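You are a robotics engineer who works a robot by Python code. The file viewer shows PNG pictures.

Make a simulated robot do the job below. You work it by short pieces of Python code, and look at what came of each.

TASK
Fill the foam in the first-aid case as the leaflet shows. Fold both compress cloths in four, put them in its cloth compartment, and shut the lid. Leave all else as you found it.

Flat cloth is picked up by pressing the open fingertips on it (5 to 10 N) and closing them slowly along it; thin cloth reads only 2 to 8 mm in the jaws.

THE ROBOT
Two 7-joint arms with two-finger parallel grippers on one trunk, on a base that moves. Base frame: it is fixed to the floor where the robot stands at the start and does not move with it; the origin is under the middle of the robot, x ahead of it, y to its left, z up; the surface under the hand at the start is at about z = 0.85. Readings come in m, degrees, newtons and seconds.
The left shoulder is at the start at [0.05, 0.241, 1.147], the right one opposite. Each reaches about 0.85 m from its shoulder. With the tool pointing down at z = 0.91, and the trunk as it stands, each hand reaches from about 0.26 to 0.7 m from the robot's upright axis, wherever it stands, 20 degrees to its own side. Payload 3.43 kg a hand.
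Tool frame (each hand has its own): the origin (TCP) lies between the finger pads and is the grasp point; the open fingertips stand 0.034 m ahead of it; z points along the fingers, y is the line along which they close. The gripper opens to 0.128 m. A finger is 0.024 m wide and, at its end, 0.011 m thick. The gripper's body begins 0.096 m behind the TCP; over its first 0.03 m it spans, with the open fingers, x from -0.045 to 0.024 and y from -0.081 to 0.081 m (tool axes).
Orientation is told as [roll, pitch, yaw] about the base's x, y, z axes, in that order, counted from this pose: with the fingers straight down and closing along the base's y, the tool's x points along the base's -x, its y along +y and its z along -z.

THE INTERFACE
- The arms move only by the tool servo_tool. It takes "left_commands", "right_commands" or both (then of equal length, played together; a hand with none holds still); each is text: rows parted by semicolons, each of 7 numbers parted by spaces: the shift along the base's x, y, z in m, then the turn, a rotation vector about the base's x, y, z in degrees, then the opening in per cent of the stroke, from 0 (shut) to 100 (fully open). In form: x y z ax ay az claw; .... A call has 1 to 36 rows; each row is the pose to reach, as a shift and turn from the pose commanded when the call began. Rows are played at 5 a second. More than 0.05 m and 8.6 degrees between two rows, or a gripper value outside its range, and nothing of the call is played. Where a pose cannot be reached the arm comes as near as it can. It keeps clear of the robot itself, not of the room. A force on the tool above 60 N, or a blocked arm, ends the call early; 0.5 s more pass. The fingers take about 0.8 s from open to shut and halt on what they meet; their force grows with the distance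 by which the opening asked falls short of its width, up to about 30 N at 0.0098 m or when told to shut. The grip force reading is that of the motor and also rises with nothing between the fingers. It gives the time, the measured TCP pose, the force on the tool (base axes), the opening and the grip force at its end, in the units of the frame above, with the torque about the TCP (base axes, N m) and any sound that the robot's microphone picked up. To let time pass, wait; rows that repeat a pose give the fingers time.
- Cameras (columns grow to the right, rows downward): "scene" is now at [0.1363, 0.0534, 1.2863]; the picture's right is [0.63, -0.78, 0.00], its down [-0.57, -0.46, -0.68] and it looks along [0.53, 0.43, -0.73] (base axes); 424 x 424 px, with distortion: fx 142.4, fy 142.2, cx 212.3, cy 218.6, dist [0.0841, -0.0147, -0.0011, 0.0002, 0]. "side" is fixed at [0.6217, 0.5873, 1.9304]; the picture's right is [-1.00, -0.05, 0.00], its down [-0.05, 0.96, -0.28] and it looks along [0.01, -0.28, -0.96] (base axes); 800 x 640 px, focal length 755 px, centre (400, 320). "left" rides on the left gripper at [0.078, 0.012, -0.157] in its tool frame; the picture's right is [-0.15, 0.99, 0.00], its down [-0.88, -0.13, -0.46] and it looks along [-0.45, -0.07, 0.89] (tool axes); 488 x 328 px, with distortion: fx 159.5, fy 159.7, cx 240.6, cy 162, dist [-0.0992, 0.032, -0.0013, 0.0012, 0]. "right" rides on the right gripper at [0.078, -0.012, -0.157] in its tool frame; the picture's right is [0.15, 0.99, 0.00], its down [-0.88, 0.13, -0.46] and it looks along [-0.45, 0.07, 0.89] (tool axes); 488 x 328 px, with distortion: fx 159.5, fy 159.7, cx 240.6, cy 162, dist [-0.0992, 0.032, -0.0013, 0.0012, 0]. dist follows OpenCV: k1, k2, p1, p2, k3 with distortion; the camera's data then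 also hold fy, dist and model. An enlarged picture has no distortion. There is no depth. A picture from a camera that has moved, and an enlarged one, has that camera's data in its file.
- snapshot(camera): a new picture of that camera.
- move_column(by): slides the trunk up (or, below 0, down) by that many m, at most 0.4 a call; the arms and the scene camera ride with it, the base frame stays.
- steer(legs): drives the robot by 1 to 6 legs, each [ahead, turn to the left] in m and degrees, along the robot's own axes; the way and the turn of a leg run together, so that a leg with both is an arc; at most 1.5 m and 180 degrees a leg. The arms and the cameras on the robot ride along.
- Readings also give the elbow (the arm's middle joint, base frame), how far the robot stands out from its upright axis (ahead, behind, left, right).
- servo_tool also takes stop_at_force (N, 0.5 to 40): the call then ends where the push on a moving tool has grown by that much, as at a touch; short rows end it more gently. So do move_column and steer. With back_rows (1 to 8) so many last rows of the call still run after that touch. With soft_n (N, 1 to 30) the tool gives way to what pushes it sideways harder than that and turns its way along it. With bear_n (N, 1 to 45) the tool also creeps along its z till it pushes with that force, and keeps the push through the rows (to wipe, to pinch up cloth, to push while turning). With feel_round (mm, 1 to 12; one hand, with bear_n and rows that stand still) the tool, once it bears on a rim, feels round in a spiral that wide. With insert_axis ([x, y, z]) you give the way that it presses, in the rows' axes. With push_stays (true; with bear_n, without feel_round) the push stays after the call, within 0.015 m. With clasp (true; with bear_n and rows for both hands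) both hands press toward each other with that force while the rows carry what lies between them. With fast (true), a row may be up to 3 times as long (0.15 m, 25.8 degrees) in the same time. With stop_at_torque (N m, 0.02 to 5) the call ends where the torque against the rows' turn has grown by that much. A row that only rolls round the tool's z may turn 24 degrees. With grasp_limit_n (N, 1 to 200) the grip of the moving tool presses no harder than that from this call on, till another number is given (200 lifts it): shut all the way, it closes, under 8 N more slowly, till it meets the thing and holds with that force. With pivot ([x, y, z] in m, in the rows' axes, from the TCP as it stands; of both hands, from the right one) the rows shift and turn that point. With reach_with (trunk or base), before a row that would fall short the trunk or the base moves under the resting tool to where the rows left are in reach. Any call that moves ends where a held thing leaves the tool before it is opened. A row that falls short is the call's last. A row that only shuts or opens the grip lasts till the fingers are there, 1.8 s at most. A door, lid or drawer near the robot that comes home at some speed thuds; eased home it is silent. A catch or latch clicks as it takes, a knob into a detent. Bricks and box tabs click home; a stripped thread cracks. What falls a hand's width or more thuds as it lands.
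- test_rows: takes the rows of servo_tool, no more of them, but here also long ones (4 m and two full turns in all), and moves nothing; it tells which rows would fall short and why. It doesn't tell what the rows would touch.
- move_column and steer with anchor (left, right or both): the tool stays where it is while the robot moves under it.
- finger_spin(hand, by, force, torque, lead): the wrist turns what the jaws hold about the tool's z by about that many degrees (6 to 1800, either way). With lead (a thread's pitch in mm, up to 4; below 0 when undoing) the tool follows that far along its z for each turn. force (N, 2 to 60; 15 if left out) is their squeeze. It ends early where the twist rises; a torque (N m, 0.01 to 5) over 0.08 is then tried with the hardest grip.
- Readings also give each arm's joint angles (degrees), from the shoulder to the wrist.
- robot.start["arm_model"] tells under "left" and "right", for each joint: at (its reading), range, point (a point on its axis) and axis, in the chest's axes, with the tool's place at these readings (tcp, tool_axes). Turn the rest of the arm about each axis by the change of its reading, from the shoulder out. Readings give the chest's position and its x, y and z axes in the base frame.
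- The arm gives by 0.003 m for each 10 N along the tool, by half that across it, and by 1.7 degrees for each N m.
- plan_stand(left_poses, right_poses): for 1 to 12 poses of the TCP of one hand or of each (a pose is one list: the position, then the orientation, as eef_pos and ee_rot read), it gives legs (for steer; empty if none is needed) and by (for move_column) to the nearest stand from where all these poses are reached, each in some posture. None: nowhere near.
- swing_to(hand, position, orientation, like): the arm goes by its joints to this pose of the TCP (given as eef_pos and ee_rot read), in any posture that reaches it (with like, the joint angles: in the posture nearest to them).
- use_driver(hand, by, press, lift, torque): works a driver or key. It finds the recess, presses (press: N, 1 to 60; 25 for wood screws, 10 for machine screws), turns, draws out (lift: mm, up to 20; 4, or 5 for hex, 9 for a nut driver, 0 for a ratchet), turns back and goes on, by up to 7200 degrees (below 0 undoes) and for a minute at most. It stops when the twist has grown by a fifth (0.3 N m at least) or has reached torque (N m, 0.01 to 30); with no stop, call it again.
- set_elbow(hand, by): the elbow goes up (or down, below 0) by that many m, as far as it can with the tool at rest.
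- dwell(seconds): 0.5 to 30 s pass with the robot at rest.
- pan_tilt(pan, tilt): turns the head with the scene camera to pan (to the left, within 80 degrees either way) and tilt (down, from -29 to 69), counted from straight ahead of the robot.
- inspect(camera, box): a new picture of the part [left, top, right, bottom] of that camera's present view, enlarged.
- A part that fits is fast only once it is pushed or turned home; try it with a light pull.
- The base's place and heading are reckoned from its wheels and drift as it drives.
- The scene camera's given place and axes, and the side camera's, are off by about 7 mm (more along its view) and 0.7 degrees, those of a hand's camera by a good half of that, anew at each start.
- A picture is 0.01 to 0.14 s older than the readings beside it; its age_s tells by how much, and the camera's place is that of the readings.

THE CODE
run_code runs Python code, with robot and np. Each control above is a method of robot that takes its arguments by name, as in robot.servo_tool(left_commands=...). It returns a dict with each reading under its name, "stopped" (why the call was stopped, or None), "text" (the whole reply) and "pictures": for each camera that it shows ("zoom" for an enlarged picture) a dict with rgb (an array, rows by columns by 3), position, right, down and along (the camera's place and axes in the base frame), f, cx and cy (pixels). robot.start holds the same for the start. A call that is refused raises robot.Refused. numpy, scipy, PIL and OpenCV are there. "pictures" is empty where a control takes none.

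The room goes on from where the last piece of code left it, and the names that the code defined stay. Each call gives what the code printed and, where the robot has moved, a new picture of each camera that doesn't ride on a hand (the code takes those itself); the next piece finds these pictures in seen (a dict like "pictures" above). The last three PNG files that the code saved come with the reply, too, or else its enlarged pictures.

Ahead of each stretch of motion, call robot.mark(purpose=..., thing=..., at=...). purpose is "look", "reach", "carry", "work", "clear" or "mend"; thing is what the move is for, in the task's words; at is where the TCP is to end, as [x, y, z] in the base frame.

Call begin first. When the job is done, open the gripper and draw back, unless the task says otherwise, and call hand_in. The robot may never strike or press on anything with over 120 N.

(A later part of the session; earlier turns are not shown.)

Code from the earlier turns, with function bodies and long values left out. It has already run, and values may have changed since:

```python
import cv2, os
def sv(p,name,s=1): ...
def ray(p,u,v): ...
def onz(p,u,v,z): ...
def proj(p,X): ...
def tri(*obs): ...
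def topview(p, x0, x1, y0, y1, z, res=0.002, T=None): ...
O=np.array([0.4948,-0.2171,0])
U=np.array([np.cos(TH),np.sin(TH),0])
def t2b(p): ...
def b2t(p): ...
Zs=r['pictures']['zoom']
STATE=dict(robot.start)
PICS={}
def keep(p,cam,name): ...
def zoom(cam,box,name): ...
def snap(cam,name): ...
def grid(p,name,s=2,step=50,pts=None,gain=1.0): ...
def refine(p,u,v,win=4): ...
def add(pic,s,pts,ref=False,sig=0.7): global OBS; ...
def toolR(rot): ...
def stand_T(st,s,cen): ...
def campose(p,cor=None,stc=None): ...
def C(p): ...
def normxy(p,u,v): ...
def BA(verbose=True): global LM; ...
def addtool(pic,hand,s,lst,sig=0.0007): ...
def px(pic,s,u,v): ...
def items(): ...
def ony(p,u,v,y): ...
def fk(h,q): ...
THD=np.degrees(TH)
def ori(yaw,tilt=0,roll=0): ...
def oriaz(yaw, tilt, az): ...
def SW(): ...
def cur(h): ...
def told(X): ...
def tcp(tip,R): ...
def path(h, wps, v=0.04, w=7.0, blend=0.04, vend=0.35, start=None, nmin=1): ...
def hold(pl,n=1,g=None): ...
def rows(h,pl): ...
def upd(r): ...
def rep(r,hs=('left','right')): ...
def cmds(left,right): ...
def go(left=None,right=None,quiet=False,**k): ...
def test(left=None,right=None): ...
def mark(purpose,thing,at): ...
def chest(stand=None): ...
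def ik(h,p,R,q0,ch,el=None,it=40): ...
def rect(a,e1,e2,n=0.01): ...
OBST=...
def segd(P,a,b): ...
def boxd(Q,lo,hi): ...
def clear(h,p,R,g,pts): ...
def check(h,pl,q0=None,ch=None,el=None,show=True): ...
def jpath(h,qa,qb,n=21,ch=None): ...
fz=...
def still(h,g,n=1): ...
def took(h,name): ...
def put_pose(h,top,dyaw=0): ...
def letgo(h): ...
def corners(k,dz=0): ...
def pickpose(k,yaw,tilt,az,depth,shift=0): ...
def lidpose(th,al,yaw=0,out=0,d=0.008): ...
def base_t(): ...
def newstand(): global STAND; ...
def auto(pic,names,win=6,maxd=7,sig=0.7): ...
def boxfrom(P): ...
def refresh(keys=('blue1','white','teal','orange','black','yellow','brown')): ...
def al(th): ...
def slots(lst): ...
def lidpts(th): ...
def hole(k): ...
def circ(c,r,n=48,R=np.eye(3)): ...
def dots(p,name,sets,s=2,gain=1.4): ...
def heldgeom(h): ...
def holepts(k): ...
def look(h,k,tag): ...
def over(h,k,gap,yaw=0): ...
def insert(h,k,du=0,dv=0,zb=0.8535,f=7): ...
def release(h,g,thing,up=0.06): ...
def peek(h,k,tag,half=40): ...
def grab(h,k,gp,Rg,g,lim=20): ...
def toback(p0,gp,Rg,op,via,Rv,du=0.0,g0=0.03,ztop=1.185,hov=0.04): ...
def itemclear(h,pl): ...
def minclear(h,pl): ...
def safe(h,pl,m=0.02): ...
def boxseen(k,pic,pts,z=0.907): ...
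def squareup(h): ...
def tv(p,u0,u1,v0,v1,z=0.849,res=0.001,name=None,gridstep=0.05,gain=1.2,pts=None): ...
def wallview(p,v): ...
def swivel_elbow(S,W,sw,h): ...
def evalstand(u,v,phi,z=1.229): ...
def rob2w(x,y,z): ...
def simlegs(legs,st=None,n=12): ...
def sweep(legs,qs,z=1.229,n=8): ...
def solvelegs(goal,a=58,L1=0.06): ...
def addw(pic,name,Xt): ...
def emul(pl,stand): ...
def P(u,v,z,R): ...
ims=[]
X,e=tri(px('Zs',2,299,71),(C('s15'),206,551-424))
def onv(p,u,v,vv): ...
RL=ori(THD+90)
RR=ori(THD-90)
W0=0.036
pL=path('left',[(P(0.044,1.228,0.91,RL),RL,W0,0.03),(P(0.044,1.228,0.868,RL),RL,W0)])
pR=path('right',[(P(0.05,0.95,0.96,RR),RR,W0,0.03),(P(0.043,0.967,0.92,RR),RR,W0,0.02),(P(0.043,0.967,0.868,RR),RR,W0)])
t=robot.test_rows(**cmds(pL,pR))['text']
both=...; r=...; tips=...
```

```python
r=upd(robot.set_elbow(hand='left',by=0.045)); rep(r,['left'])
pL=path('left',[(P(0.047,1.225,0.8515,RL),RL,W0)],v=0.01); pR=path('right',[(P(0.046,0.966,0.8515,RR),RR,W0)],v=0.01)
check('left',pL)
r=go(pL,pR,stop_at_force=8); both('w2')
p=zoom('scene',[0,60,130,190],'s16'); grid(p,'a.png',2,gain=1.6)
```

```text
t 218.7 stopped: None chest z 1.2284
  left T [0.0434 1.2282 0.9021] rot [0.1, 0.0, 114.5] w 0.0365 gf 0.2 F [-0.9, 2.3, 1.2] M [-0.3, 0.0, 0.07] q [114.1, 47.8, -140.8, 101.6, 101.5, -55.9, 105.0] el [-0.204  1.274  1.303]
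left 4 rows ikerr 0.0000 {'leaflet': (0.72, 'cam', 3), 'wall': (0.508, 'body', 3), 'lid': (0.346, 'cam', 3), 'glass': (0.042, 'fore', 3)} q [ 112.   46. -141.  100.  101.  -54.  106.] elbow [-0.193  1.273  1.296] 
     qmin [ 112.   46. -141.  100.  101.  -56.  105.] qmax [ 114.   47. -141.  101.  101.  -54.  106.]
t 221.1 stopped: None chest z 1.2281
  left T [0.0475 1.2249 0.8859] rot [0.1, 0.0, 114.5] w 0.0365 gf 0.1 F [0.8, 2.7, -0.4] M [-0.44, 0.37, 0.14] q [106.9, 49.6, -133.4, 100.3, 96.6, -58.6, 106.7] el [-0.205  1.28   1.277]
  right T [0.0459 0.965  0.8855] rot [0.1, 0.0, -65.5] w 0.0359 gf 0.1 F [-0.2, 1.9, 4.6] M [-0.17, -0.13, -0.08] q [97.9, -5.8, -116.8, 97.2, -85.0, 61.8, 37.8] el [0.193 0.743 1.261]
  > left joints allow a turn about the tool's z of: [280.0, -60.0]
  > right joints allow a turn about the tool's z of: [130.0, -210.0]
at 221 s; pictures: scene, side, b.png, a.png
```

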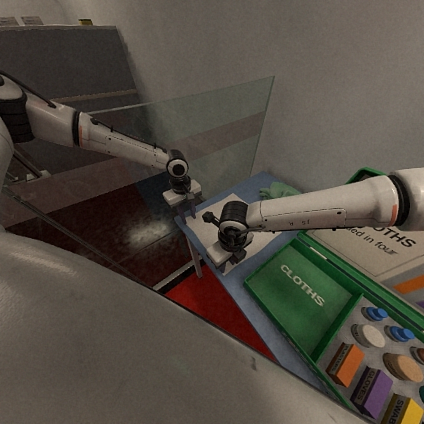

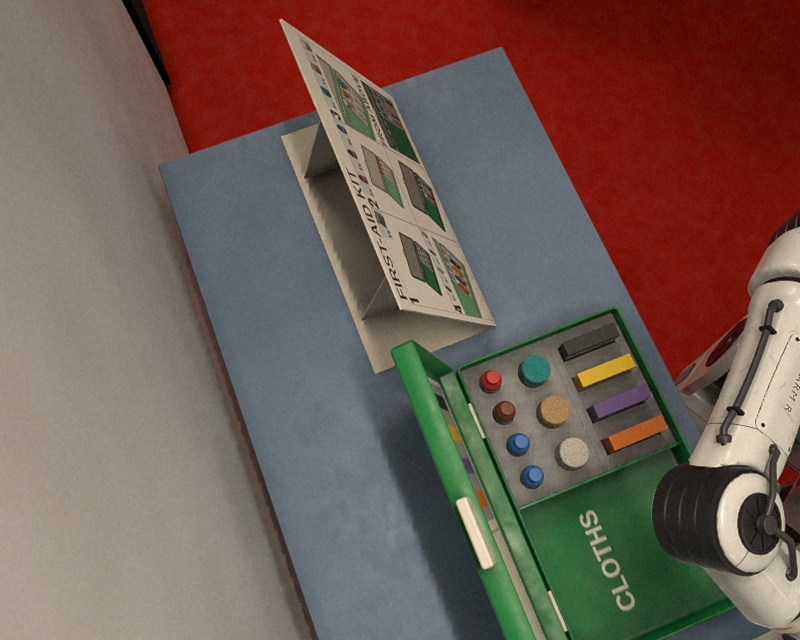

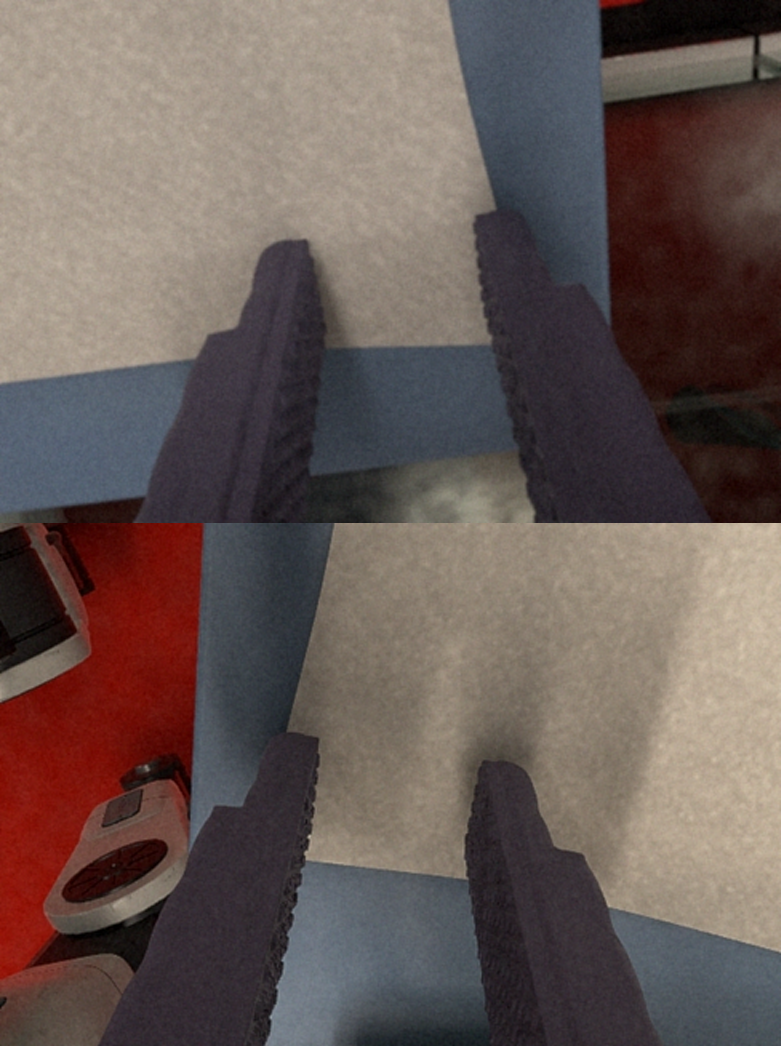

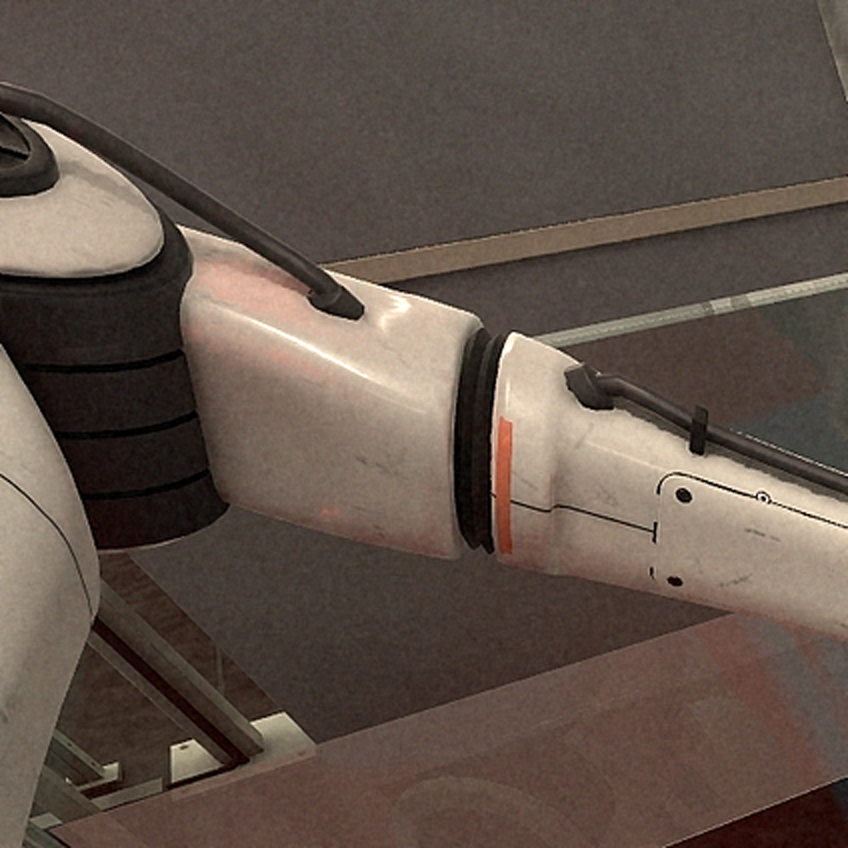

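```python
def pinchrows(h,w0,shift=None,pre=4,step=0.004):
    p,R=cur(h); shift=np.zeros(3) if shift is None else shift; n=int(round(w0/step)); pl=[(p,R,w0)]*pre
    for i in range(1,n+1): pl.append((p+shift*i/n,R,w0*(1-i/n)))
    return hold(pl,2)
mark('work','white compress cloth',t2b([0.27,1.225,0.89]))
r=go(pinchrows('left',W0,0.016*U),pinchrows('right',W0,0.016*U),bear_n=7,grasp_limit_n=200); both('w3')
```

```text
t 224.2 stopped: None chest z 1.2281
  left T [0.0623 1.2245 0.8857] rot [0.1, -0.2, 114.7] w 0.003 gf 5.0 F [-0.9, 0.3, 6.0] M [-0.46, 0.21, 0.03] q [105.4, 47.1, -131.9, 97.2, 97.7, -59.0, 106.2] el [-0.191  1.276  1.274]
  right T [0.0607 0.9657 0.8854] rot [-0.2, 0.4, -65.5] w 0.0027 gf 10.3 F [-2.4, -0.1, 6.8] M [0.19, -0.08, -0.06] q [97.6, -4.0, -116.9, 96.2, -84.7, 61.6, 35.1] el [0.199 0.736 1.26 ]
  > left joints allow a turn about the tool's z of: [270.0, -70.0]
  > right joints allow a turn about the tool's z of: [140.0, -200.0]
at 224 s; pictures: scene, side, b.png
```

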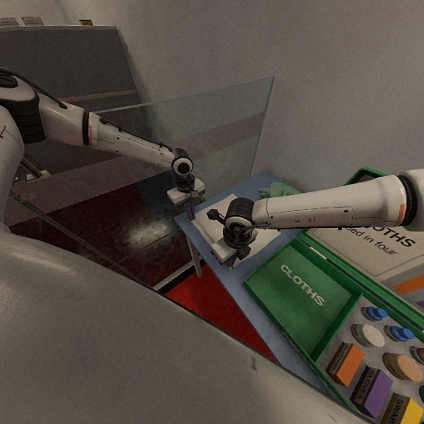

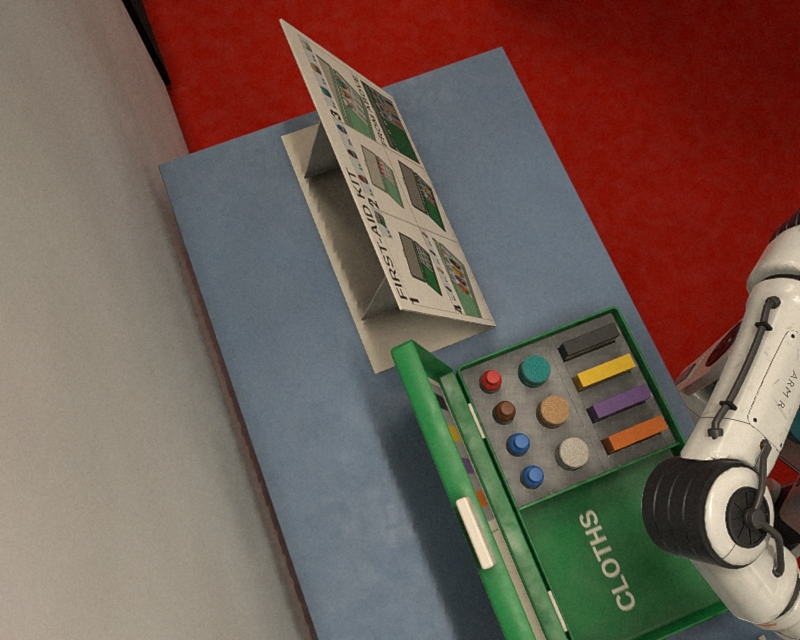

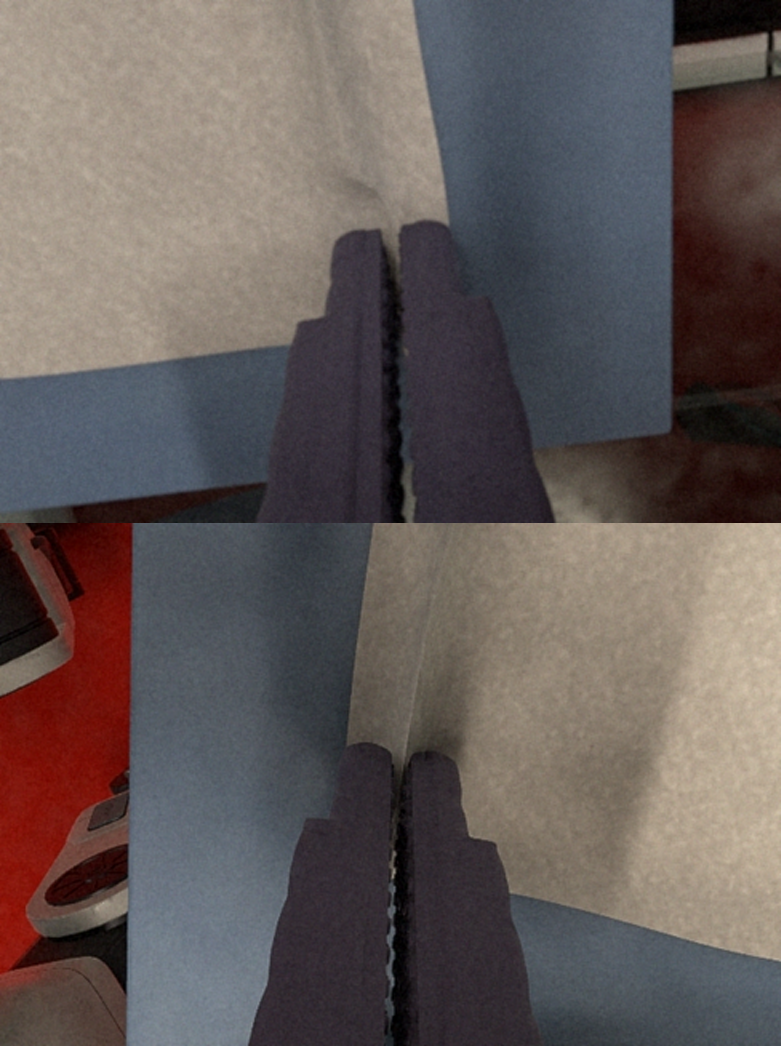

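```python
RL2=oriaz(THD+90,10,THD+20)
def foldpath(h,vv,R0,R1,Rm,u0,u1,z0=0.852,z1=0.862,hh=0.1):
    um=(u0+u1)/2
    return path(h,[(P(u0+0.004,vv,z0+0.015,R0),R0,0,0.008),(P(um,vv,z0+hh+0.006,Rm),Rm,0,0.045),(P(u1,vv,z1,R1),R1,0)],v=0.018,vend=0.4)
pL=foldpath('left',1.223,RL,RL2,oriaz(THD+90,4,THD+20),0.063,0.272); pR=foldpath('right',0.966,RR,RR,RR,0.062,0.272)
print(len(pL),len(pR)); check('left',pL); check('right',pR); t=robot.test_rows(**cmds(pL,pR))['text']; print(t)
if 'every row' in t:
    r=go(pL,pR); both('w4',75)
    p=zoom('scene',[170,150,320,300],'s17'); grid(p,'a.png',2,gain=1.5)
```

```text
17 18
left 17 rows ikerr 0.0000 {'leaflet': (0.677, 'cam', 16), 'wall': (0.304, 'body', 16), 'lid': (0.225, 'cam', 16), 'glass': (0.03, 'upper', 0)} q [  93.   18. -121.   52.  108.  -59.   93.] elbow [-0.054  1.193  1.232] 
     qmin [  93.   18. -131.   52.   98.  -67.   93.] qmax [ 110.   47. -121.   97.  108.  -59.  106.]
right 18 rows ikerr 0.0000 {'leaflet': (0.258, 'upper', 17), 'wall': (0.283, 'body', 17), 'lid': (0.026, 'body', 17), 'glass': (0.274, 'cam', 17)} q [  93.    6. -115.   66.  -77.   69.   -5.] elbow [0.227 0.687 1.235] 
     qmin [  93.   -4. -116.   66.  -84.   62.   -5.] qmax [ 105.    8. -111.   96.  -74.   72.   34.]
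every row is in reach
t 228.3 stopped: None chest z 1.2281
  left T [0.267  1.2214 0.8925] rot [-9.6, -3.3, 114.4] w 0.0024 gf 5.5 F [-0.2, 1.6, 0.8] M [-0.61, -0.17, -0.01] q [89.3, 19.7, -113.3, 52.2, 100.3, -61.8, 93.4] el [-0.058  1.2    1.217]
  right T [0.273  0.9657 0.8933] rot [0.1, -0.5, -65.5] w 0.0027 gf 10.5 F [-0.2, 2.1, 1.4] M [-0.12, 0.09, 0.01] q [92.1, 6.3, -114.1, 65.7, -77.8, 69.8, -5.1] el [0.228 0.689 1.231]
  > left joints allow a turn about the tool's z of: [260.0, -80.0]
  > right joints allow a turn about the tool's z of: [180.0, -160.0]
at 228 s; pictures: scene, side, b.png, a.png
```

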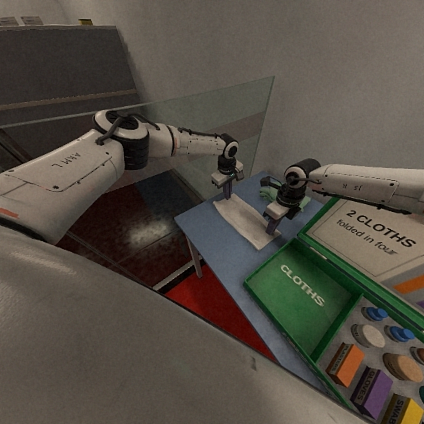

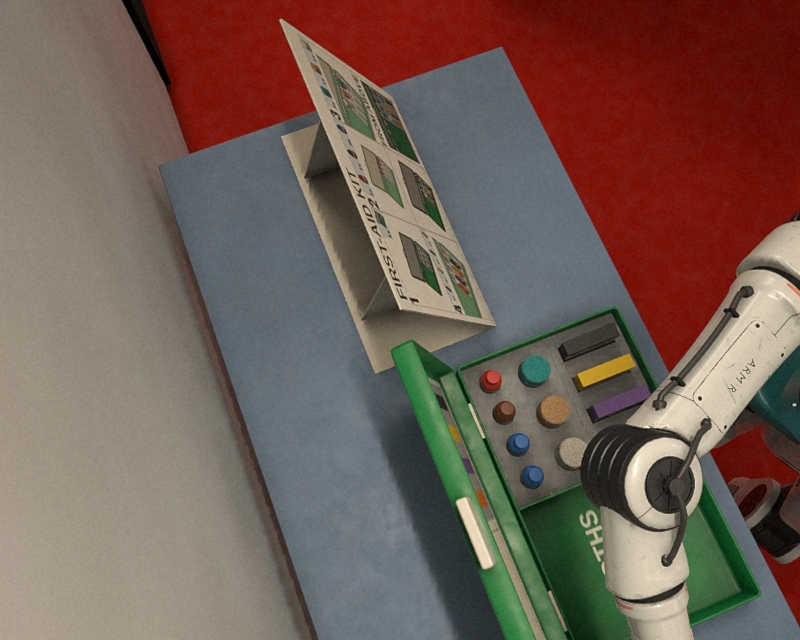

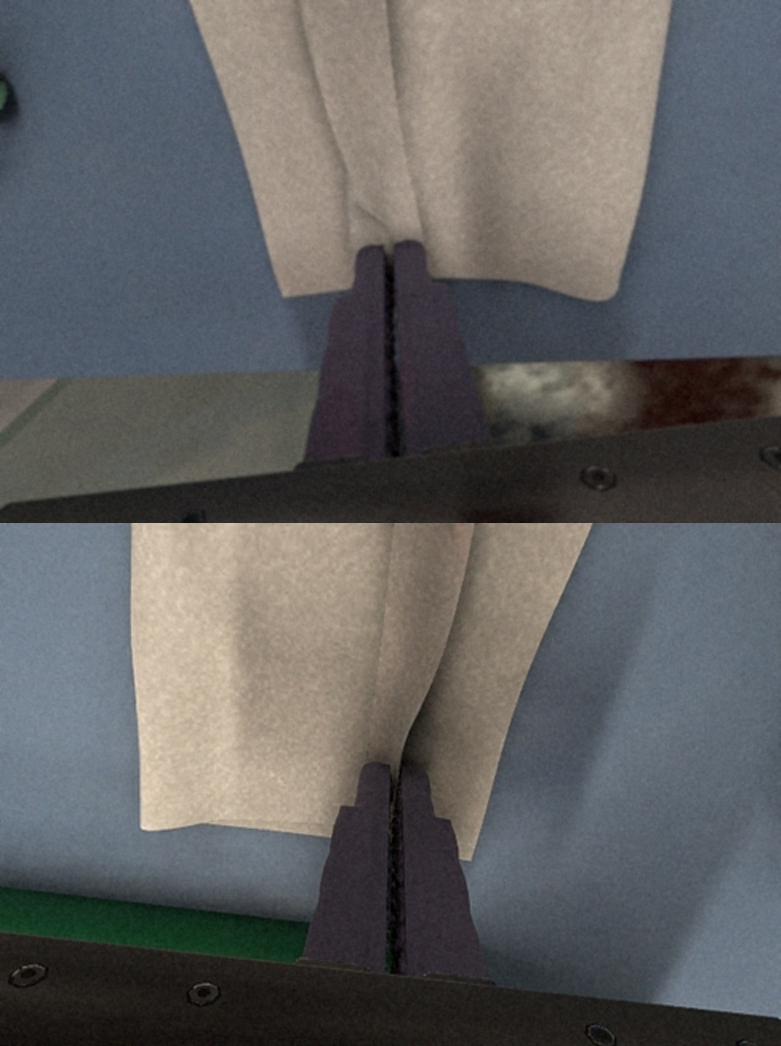

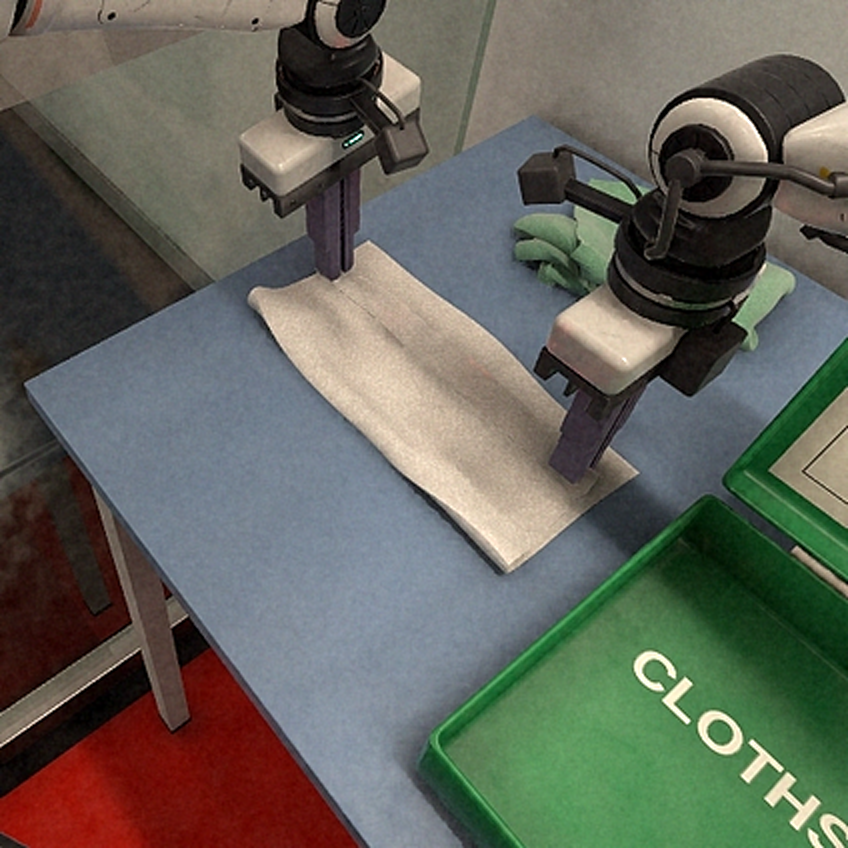

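```python
def cv3(names,u0=0.1,u1=0.38,v0=0.9,v1=1.3,z=0.856,res=0.0005,name='a.png',stack=np.vstack):
    sv(stack([tv(PICS[n],u0,u1,v0,v1,z=z,res=res,gain=1.3) for n in names]),name)
cv3(['w4left','w4right'],z=0.854); cv3(['s17'],name='b.png',z=0.854,res=0.0004)
both('w5',30); os.rename('b.png','c.png'); cv3(['s17'],name='b.png',z=0.854,res=0.0004)
```

```text
at 228 s; pictures: a.png, c.png, b.png
```

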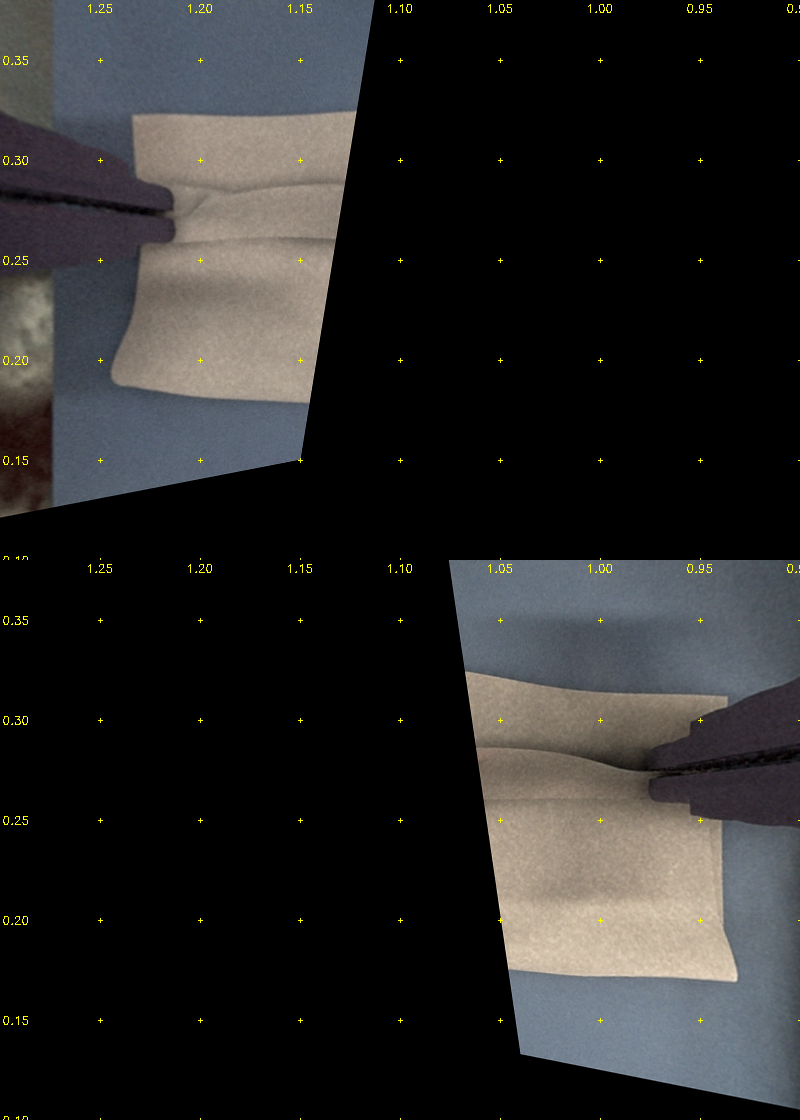

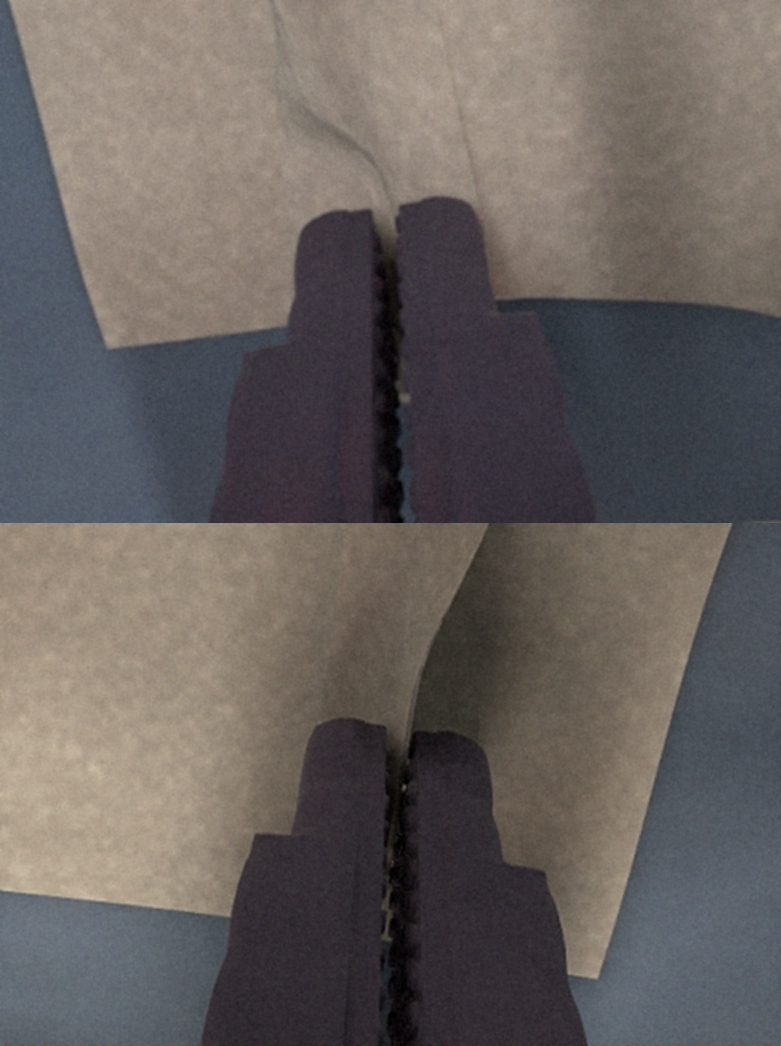

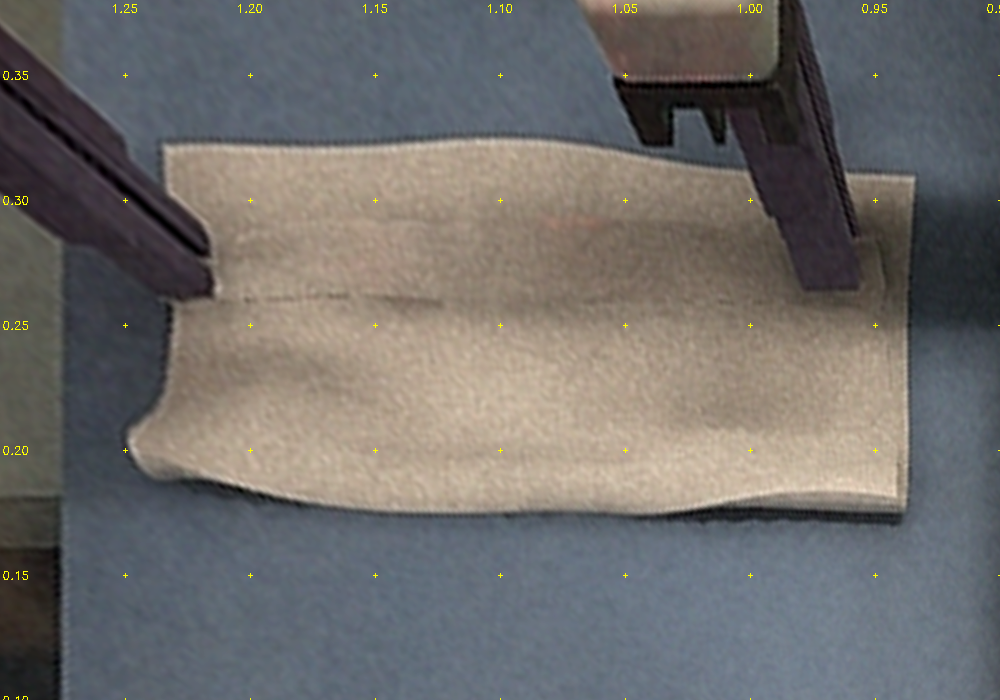

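```python
def fronttip(h,R,g,u,v,z):
    # pose that puts the outer tip edge of the -u finger at (u,v,z)
    s=-np.sign(R[:,1]@U); return t2b([u,v,z])-R@np.array([0,s*(g/2+0.009),0.034])
RR2=oriaz(THD-90,7,THD); RL3=oriaz(THD+90,10,THD+8)
cfg={'left':(RL3,1.2215),'right':(RR2,0.966)}
a={h:path(h,[(fronttip(h,R,0.003,0.264,v,0.8555),R,0)],v=0.005,w=3) for h,(R,v) in cfg.items()}
r=go(a['left'],a['right'])
b={}
for h,(R,v) in cfg.items():
    p,Rc=cur(h); pl=[(p,Rc,0)]*2; s=-np.sign(Rc[:,1]@U); f0=p+Rc@np.array([0,s*(0.0015+0.009),0.034])
    for i in range(1,11):
        g=min(0.036,0.006*i); du=0.04*max(0,i-2)/8
        pl.append((f0+du*U-Rc@np.array([0,s*(g/2+0.009),0.034]),Rc,g))
    b[h]=hold(pl,1); check(h,b[h])
r=go(b['left'],b['right'],bear_n=4); both('w6',60)
p=zoom('scene',[190,165,300,275],'s18'); cv3(['s18'],z=0.854,res=0.0004)
```

```text
t 230.0 stopped: None chest z 1.2281
  left T [0.2682 1.2209 0.8912] rot [-9.8, -1.3, 114.5] w 0.0024 gf 5.0 F [-0.9, 2.5, 0.2] M [-0.56, -0.22, -0.03] q [88.4, 19.9, -111.8, 50.5, 101.9, -62.1, 91.2] el [-0.058  1.2    1.212]
  right T [0.27   0.9655 0.8903] rot [6.7, 0.1, -65.5] w 0.0027 gf 10.4 F [0.4, 2.7, 1.9] M [-0.3, 0.2, -0.03] q [94.4, 6.1, -117.3, 72.8, -84.3, 66.1, 3.9] el [0.228 0.689 1.243]
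  > left joints allow a turn about the tool's z of: [260.0, -80.0]
  > right joints allow a turn about the tool's z of: [170.0, -170.0]
left 13 rows ikerr 0.0108 {'leaflet': (0.68, 'cam', 10), 'wall': (0.247, 'body', 12), 'lid': (0.218, 'cam', 11), 'glass': (0.07, 'wrist', 9)} q [  83.    2. -108.   16.  107.  -68.   75.] elbow [-0.006  1.12   1.183] 
     qmin [  81.   -2. -112.    8.  102.  -69.   71.] qmax [  88.   20. -107.   50.  107.  -62.   91.]
right 13 rows ikerr 0.0000 {'leaflet': (0.26, 'upper', 6), 'wall': (0.24, 'body', 12), 'lid': (0.025, 'body', 0), 'glass': (0.275, 'cam', 12)} q [  92.    5. -116.   60.  -82.   68.   -8.] elbow [0.226 0.692 1.23 ] 
     qmin [  92.    5. -117.   60.  -84.   66.   -8.] qmax [  94.    6. -116.   73.  -82.   68.    4.]
t 232.6 stopped: None chest z 1.2282
  left T [0.3156 1.219  0.8922] rot [-9.8, -1.5, 114.5] w 0.0359 gf 0.0 F [-1.3, 3.7, 3.7] M [-0.91, -0.05, -0.06] q [81.8, 0.2, -106.1, 11.9, 105.7, -68.9, 72.9] el [-0.001  1.11   1.178]
  right T [0.3215 0.9659 0.8904] rot [6.7, 0.1, -65.5] w 0.0362 gf 0.1 F [-0.4, 1.0, 2.6] M [-0.5, -0.01, -0.06] q [91.8, 5.6, -116.0, 60.8, -82.2, 67.5, -7.3] el [0.226 0.692 1.229]
  > left hand out of reach, approached as far as the arm can: row 11 (row 11: the arm is stretched; short by 0.003 m and 0.0 degrees)
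  > left joints allow a turn about the tool's z of: [0.0, 0.0]
  > right joints allow a turn about the tool's z of: [180.0, -160.0]
at 233 s; pictures: scene, side, b.png, a.png
```

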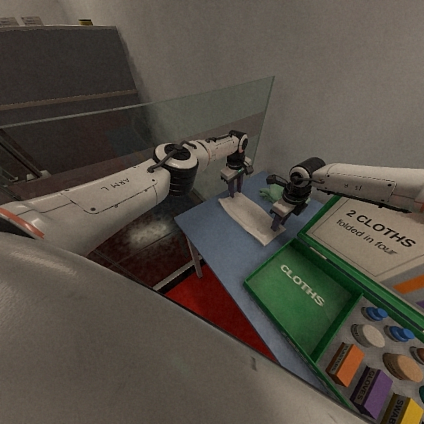

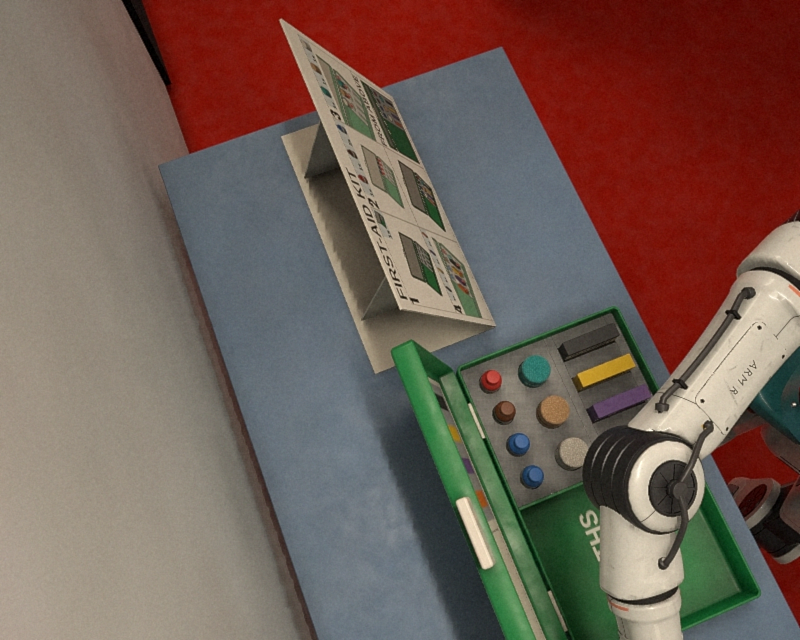

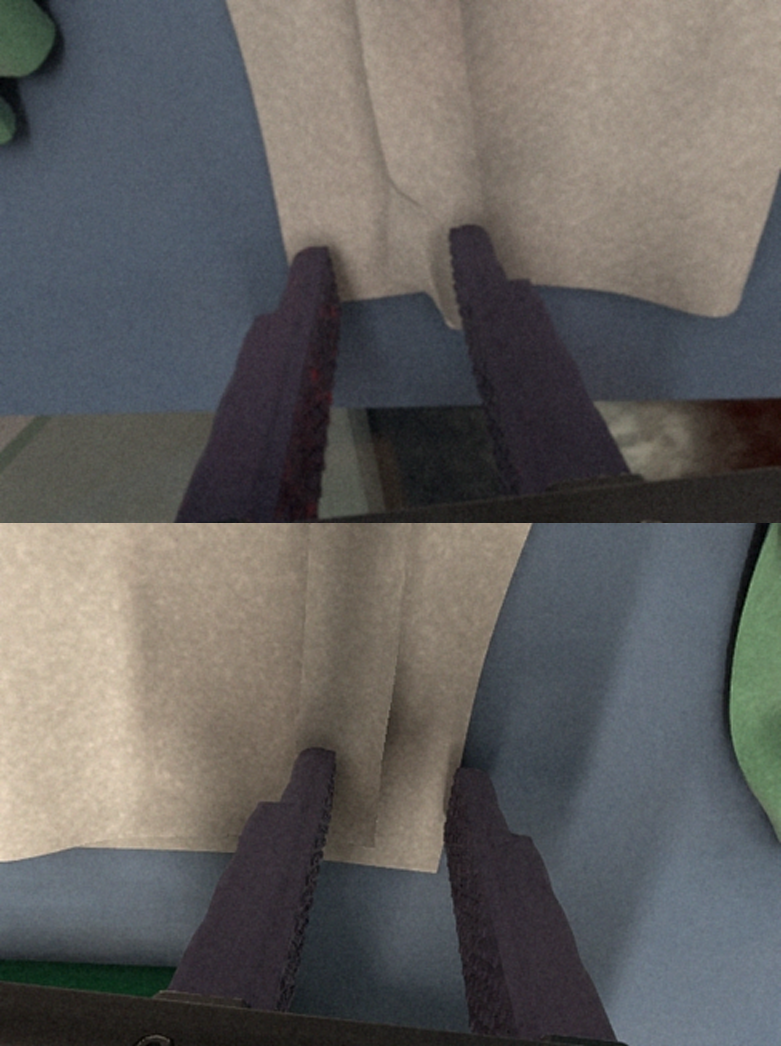

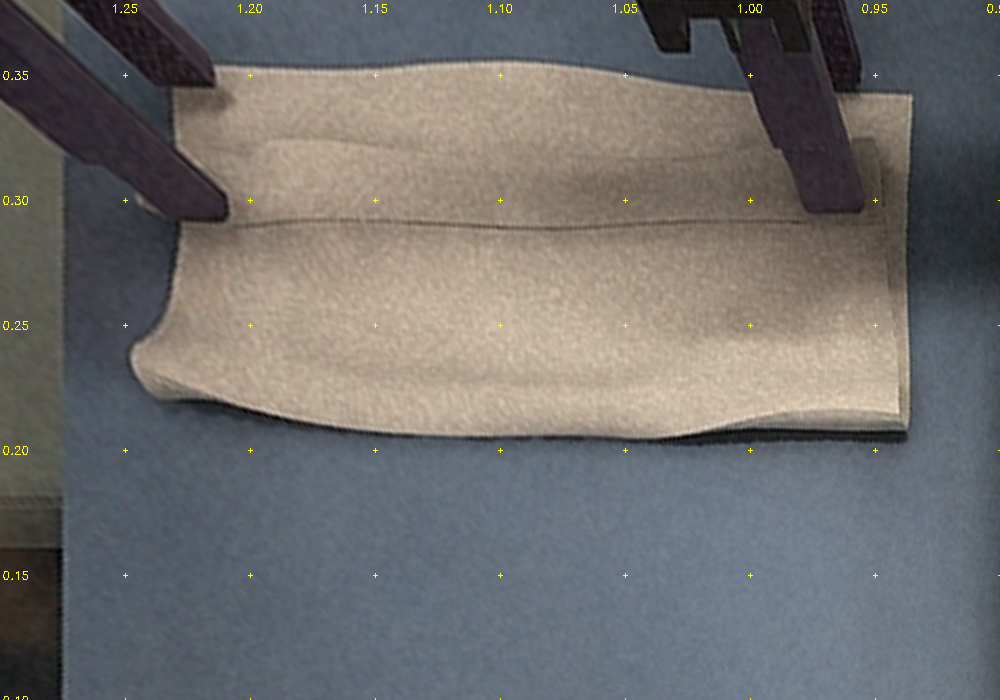

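```python
pl={}
for h,R,(u,v) in(('left',RL,(0.233,1.205)),('right',RR,(0.221,0.958))):
    p,Rc=cur(h); pl[h]=path(h,[(p+[0,0,0.035]-0.008*U,None,W0,0.015),(P(u,v,0.895,R),R,W0,0.015),(P(u,v,0.872,R),R,W0)],v=0.03); check(h,pl[h])
mark('mend','white compress cloth',P(0.233,1.205,0.855,RL)); r=go(pl['left'],pl['right']); both('w7',60)
p=zoom('scene',[190,165,300,275],'s19')
a=tv(PICS['w7left'],0.16,0.38,1.12,1.28,z=0.854,res=0.0004,gridstep=0.02,pts=tips('left')); b=tv(PICS['w7right'],0.16,0.38,0.89,1.05,z=0.854,res=0.0004,gridstep=0.02,pts=tips('right'))
sv(np.hstack([a[:545,:398],b[:545,:398]]),'a.png'); cv3(['s19'],z=0.854,res=0.0004,name='c.png')
```

```text
left 7 rows ikerr 0.0000 {'leaflet': (0.671, 'cam', 6), 'wall': (0.258, 'body', 0), 'lid': (0.217, 'cam', 0), 'glass': (0.072, 'wrist', 0)} q [  90.   19. -111.   52.  103.  -74.   92.] elbow [-0.057  1.197  1.221] 
     qmin [  84.    5. -111.   21.  103.  -75.   78.] qmax [  92.   20. -107.   52.  105.  -68.   93.]
right 7 rows ikerr 0.0000 {'leaflet': (0.255, 'upper', 6), 'wall': (0.247, 'body', 0), 'lid': (0.023, 'body', 2), 'glass': (0.274, 'cam', 0)} q [  96.    8. -114.   80.  -80.   68.    6.] elbow [0.231 0.678 1.25 ] 
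     qmin [  93.    6. -116.   62.  -82.   68.   -7.] qmax [  98.    9. -113.   80.  -79.   70.    6.]
t 234.3 stopped: None chest z 1.2286
  left T [0.2346 1.2064 0.9051] rot [0.0, 0.0, 114.4] w 0.0359 gf 0.1 F [1.2, 1.7, 1.2] M [-0.36, 0.3, 0.05] q [89.6, 19.1, -110.4, 50.9, 103.0, -73.9, 91.9] el [-0.056  1.196  1.22 ]
  right T [0.2214 0.9583 0.9054] rot [0.3, -0.1, -65.7] w 0.0362 gf 0.1 F [0.9, 2.5, 3.7] M [-0.31, 0.21, 0.0] q [95.2, 8.4, -113.8, 79.7, -80.6, 68.6, 6.7] el [0.232 0.678 1.249]
  > left joints allow a turn about the tool's z of: [260.0, -80.0]
  > right joints allow a turn about the tool's z of: [170.0, -180.0]
at 234 s; pictures: scene, side, b.png, a.png, c.png
```

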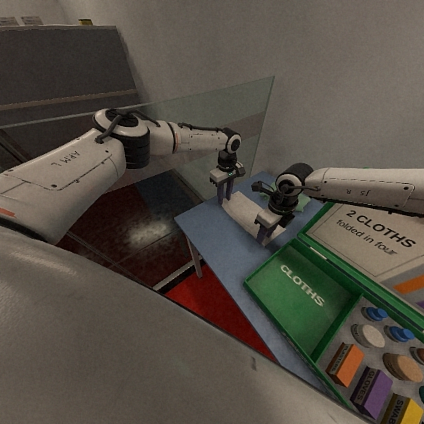

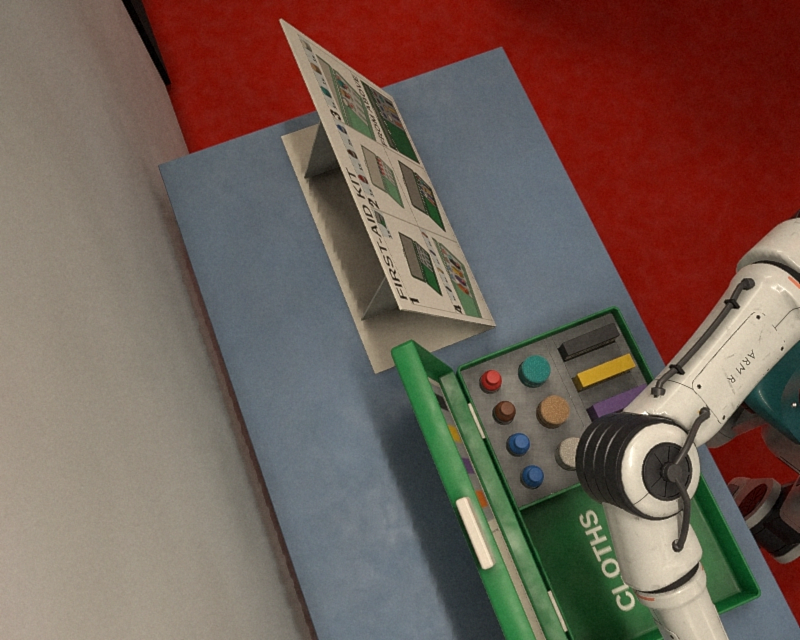

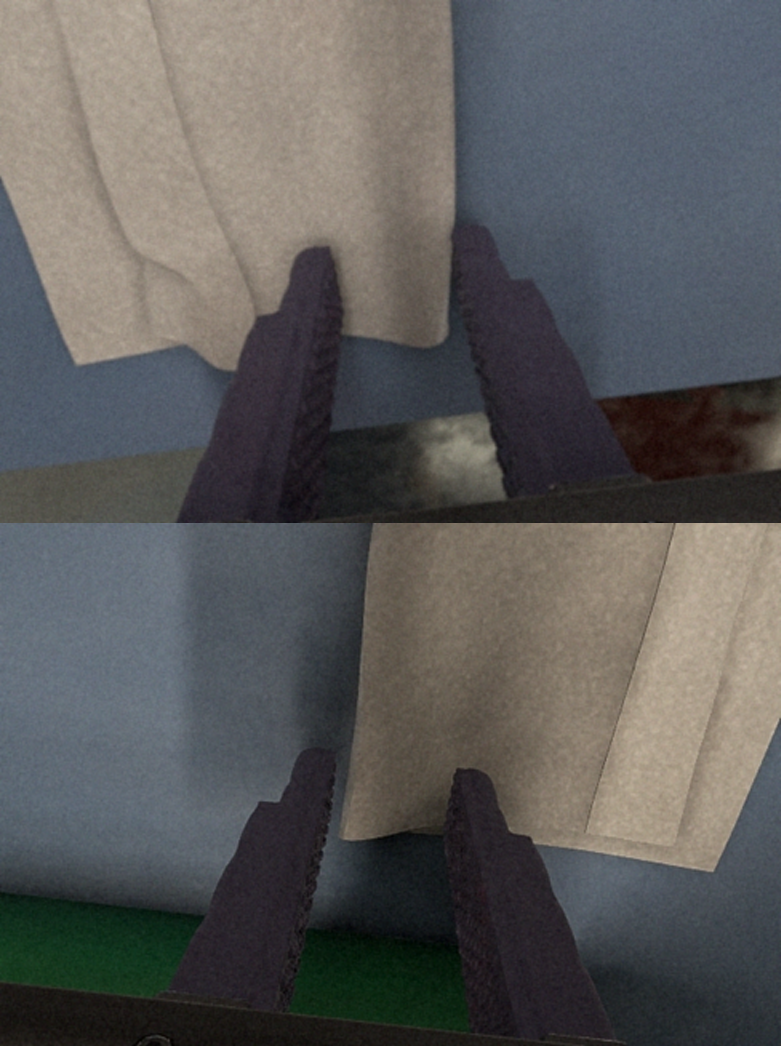

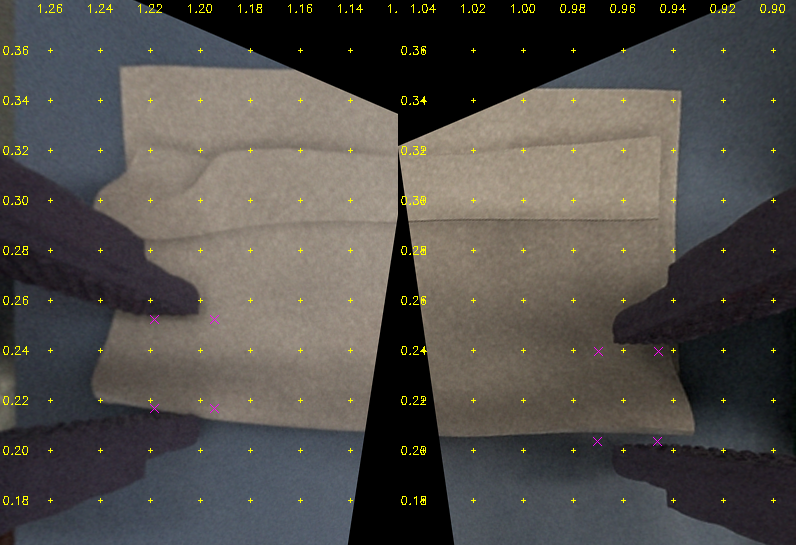

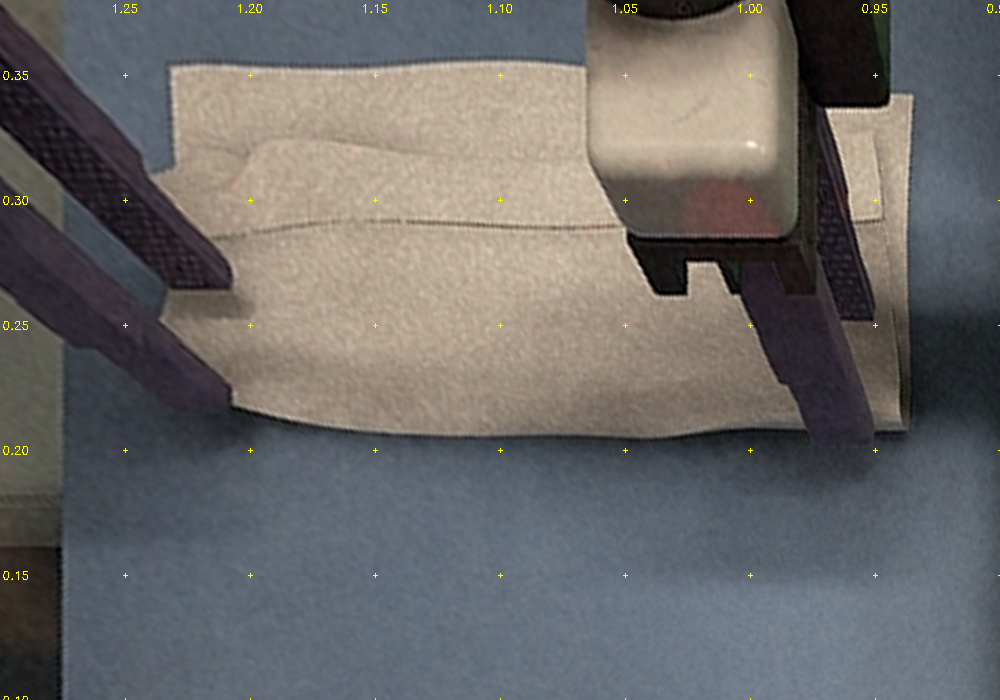

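```python
import inspect as _insp
s1=snap('side','s_now'); s2=snap('scene','c_now')
from PIL import Image
Image.fromarray(s1['rgb']).save('a.png'); Image.fromarray(s2['rgb']).resize((848,848)).save('b.png')
```

```text
at 234 s; pictures: a.png, b.png
```

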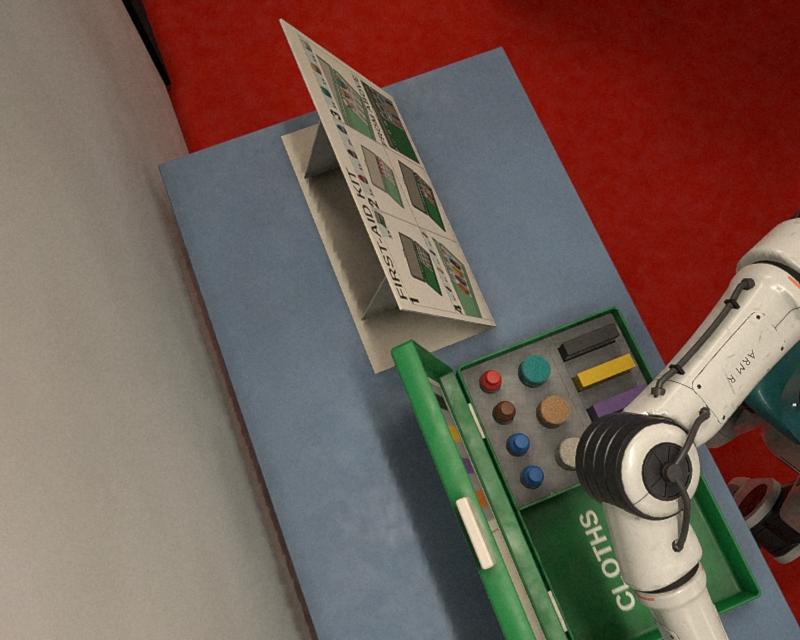

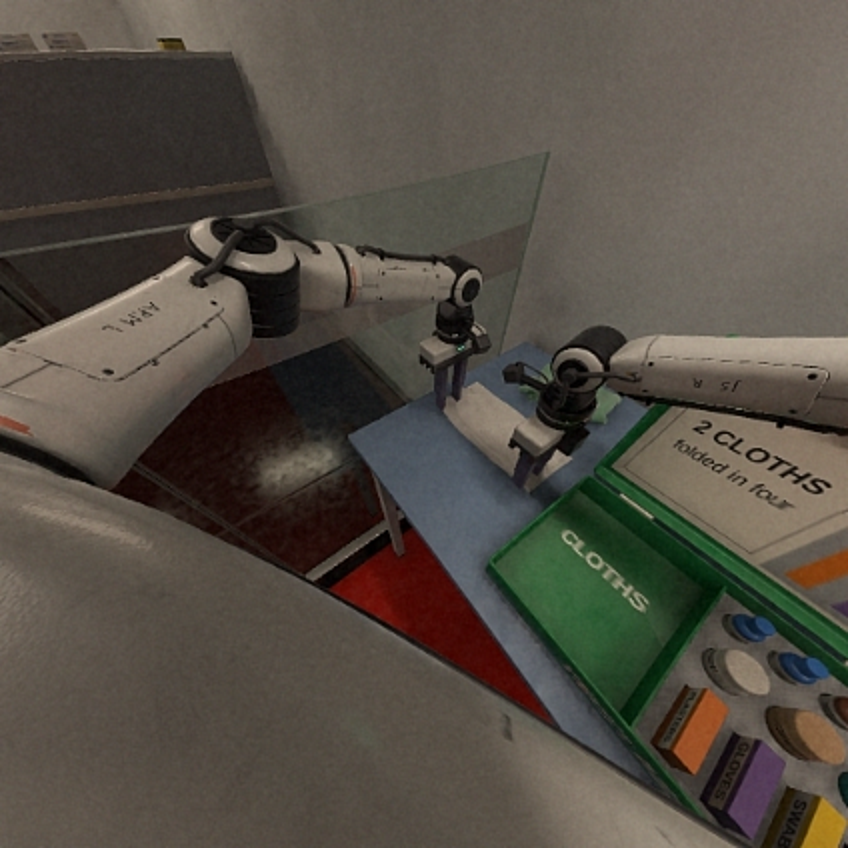

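```python
l=snap('left','l_now'); r=snap('right','r_now')
im=np.vstack([l['rgb'],r['rgb']])
Image.fromarray(im).resize((976,1312),Image.LANCZOS).save('a.png')
cv3(['l_now','r_now'],u0=0.05,u1=0.6,v0=0.88,v1=1.3,z=0.852,res=0.0007,name='b.png')
```

```text
at 234 s; pictures: a.png, b.png
```

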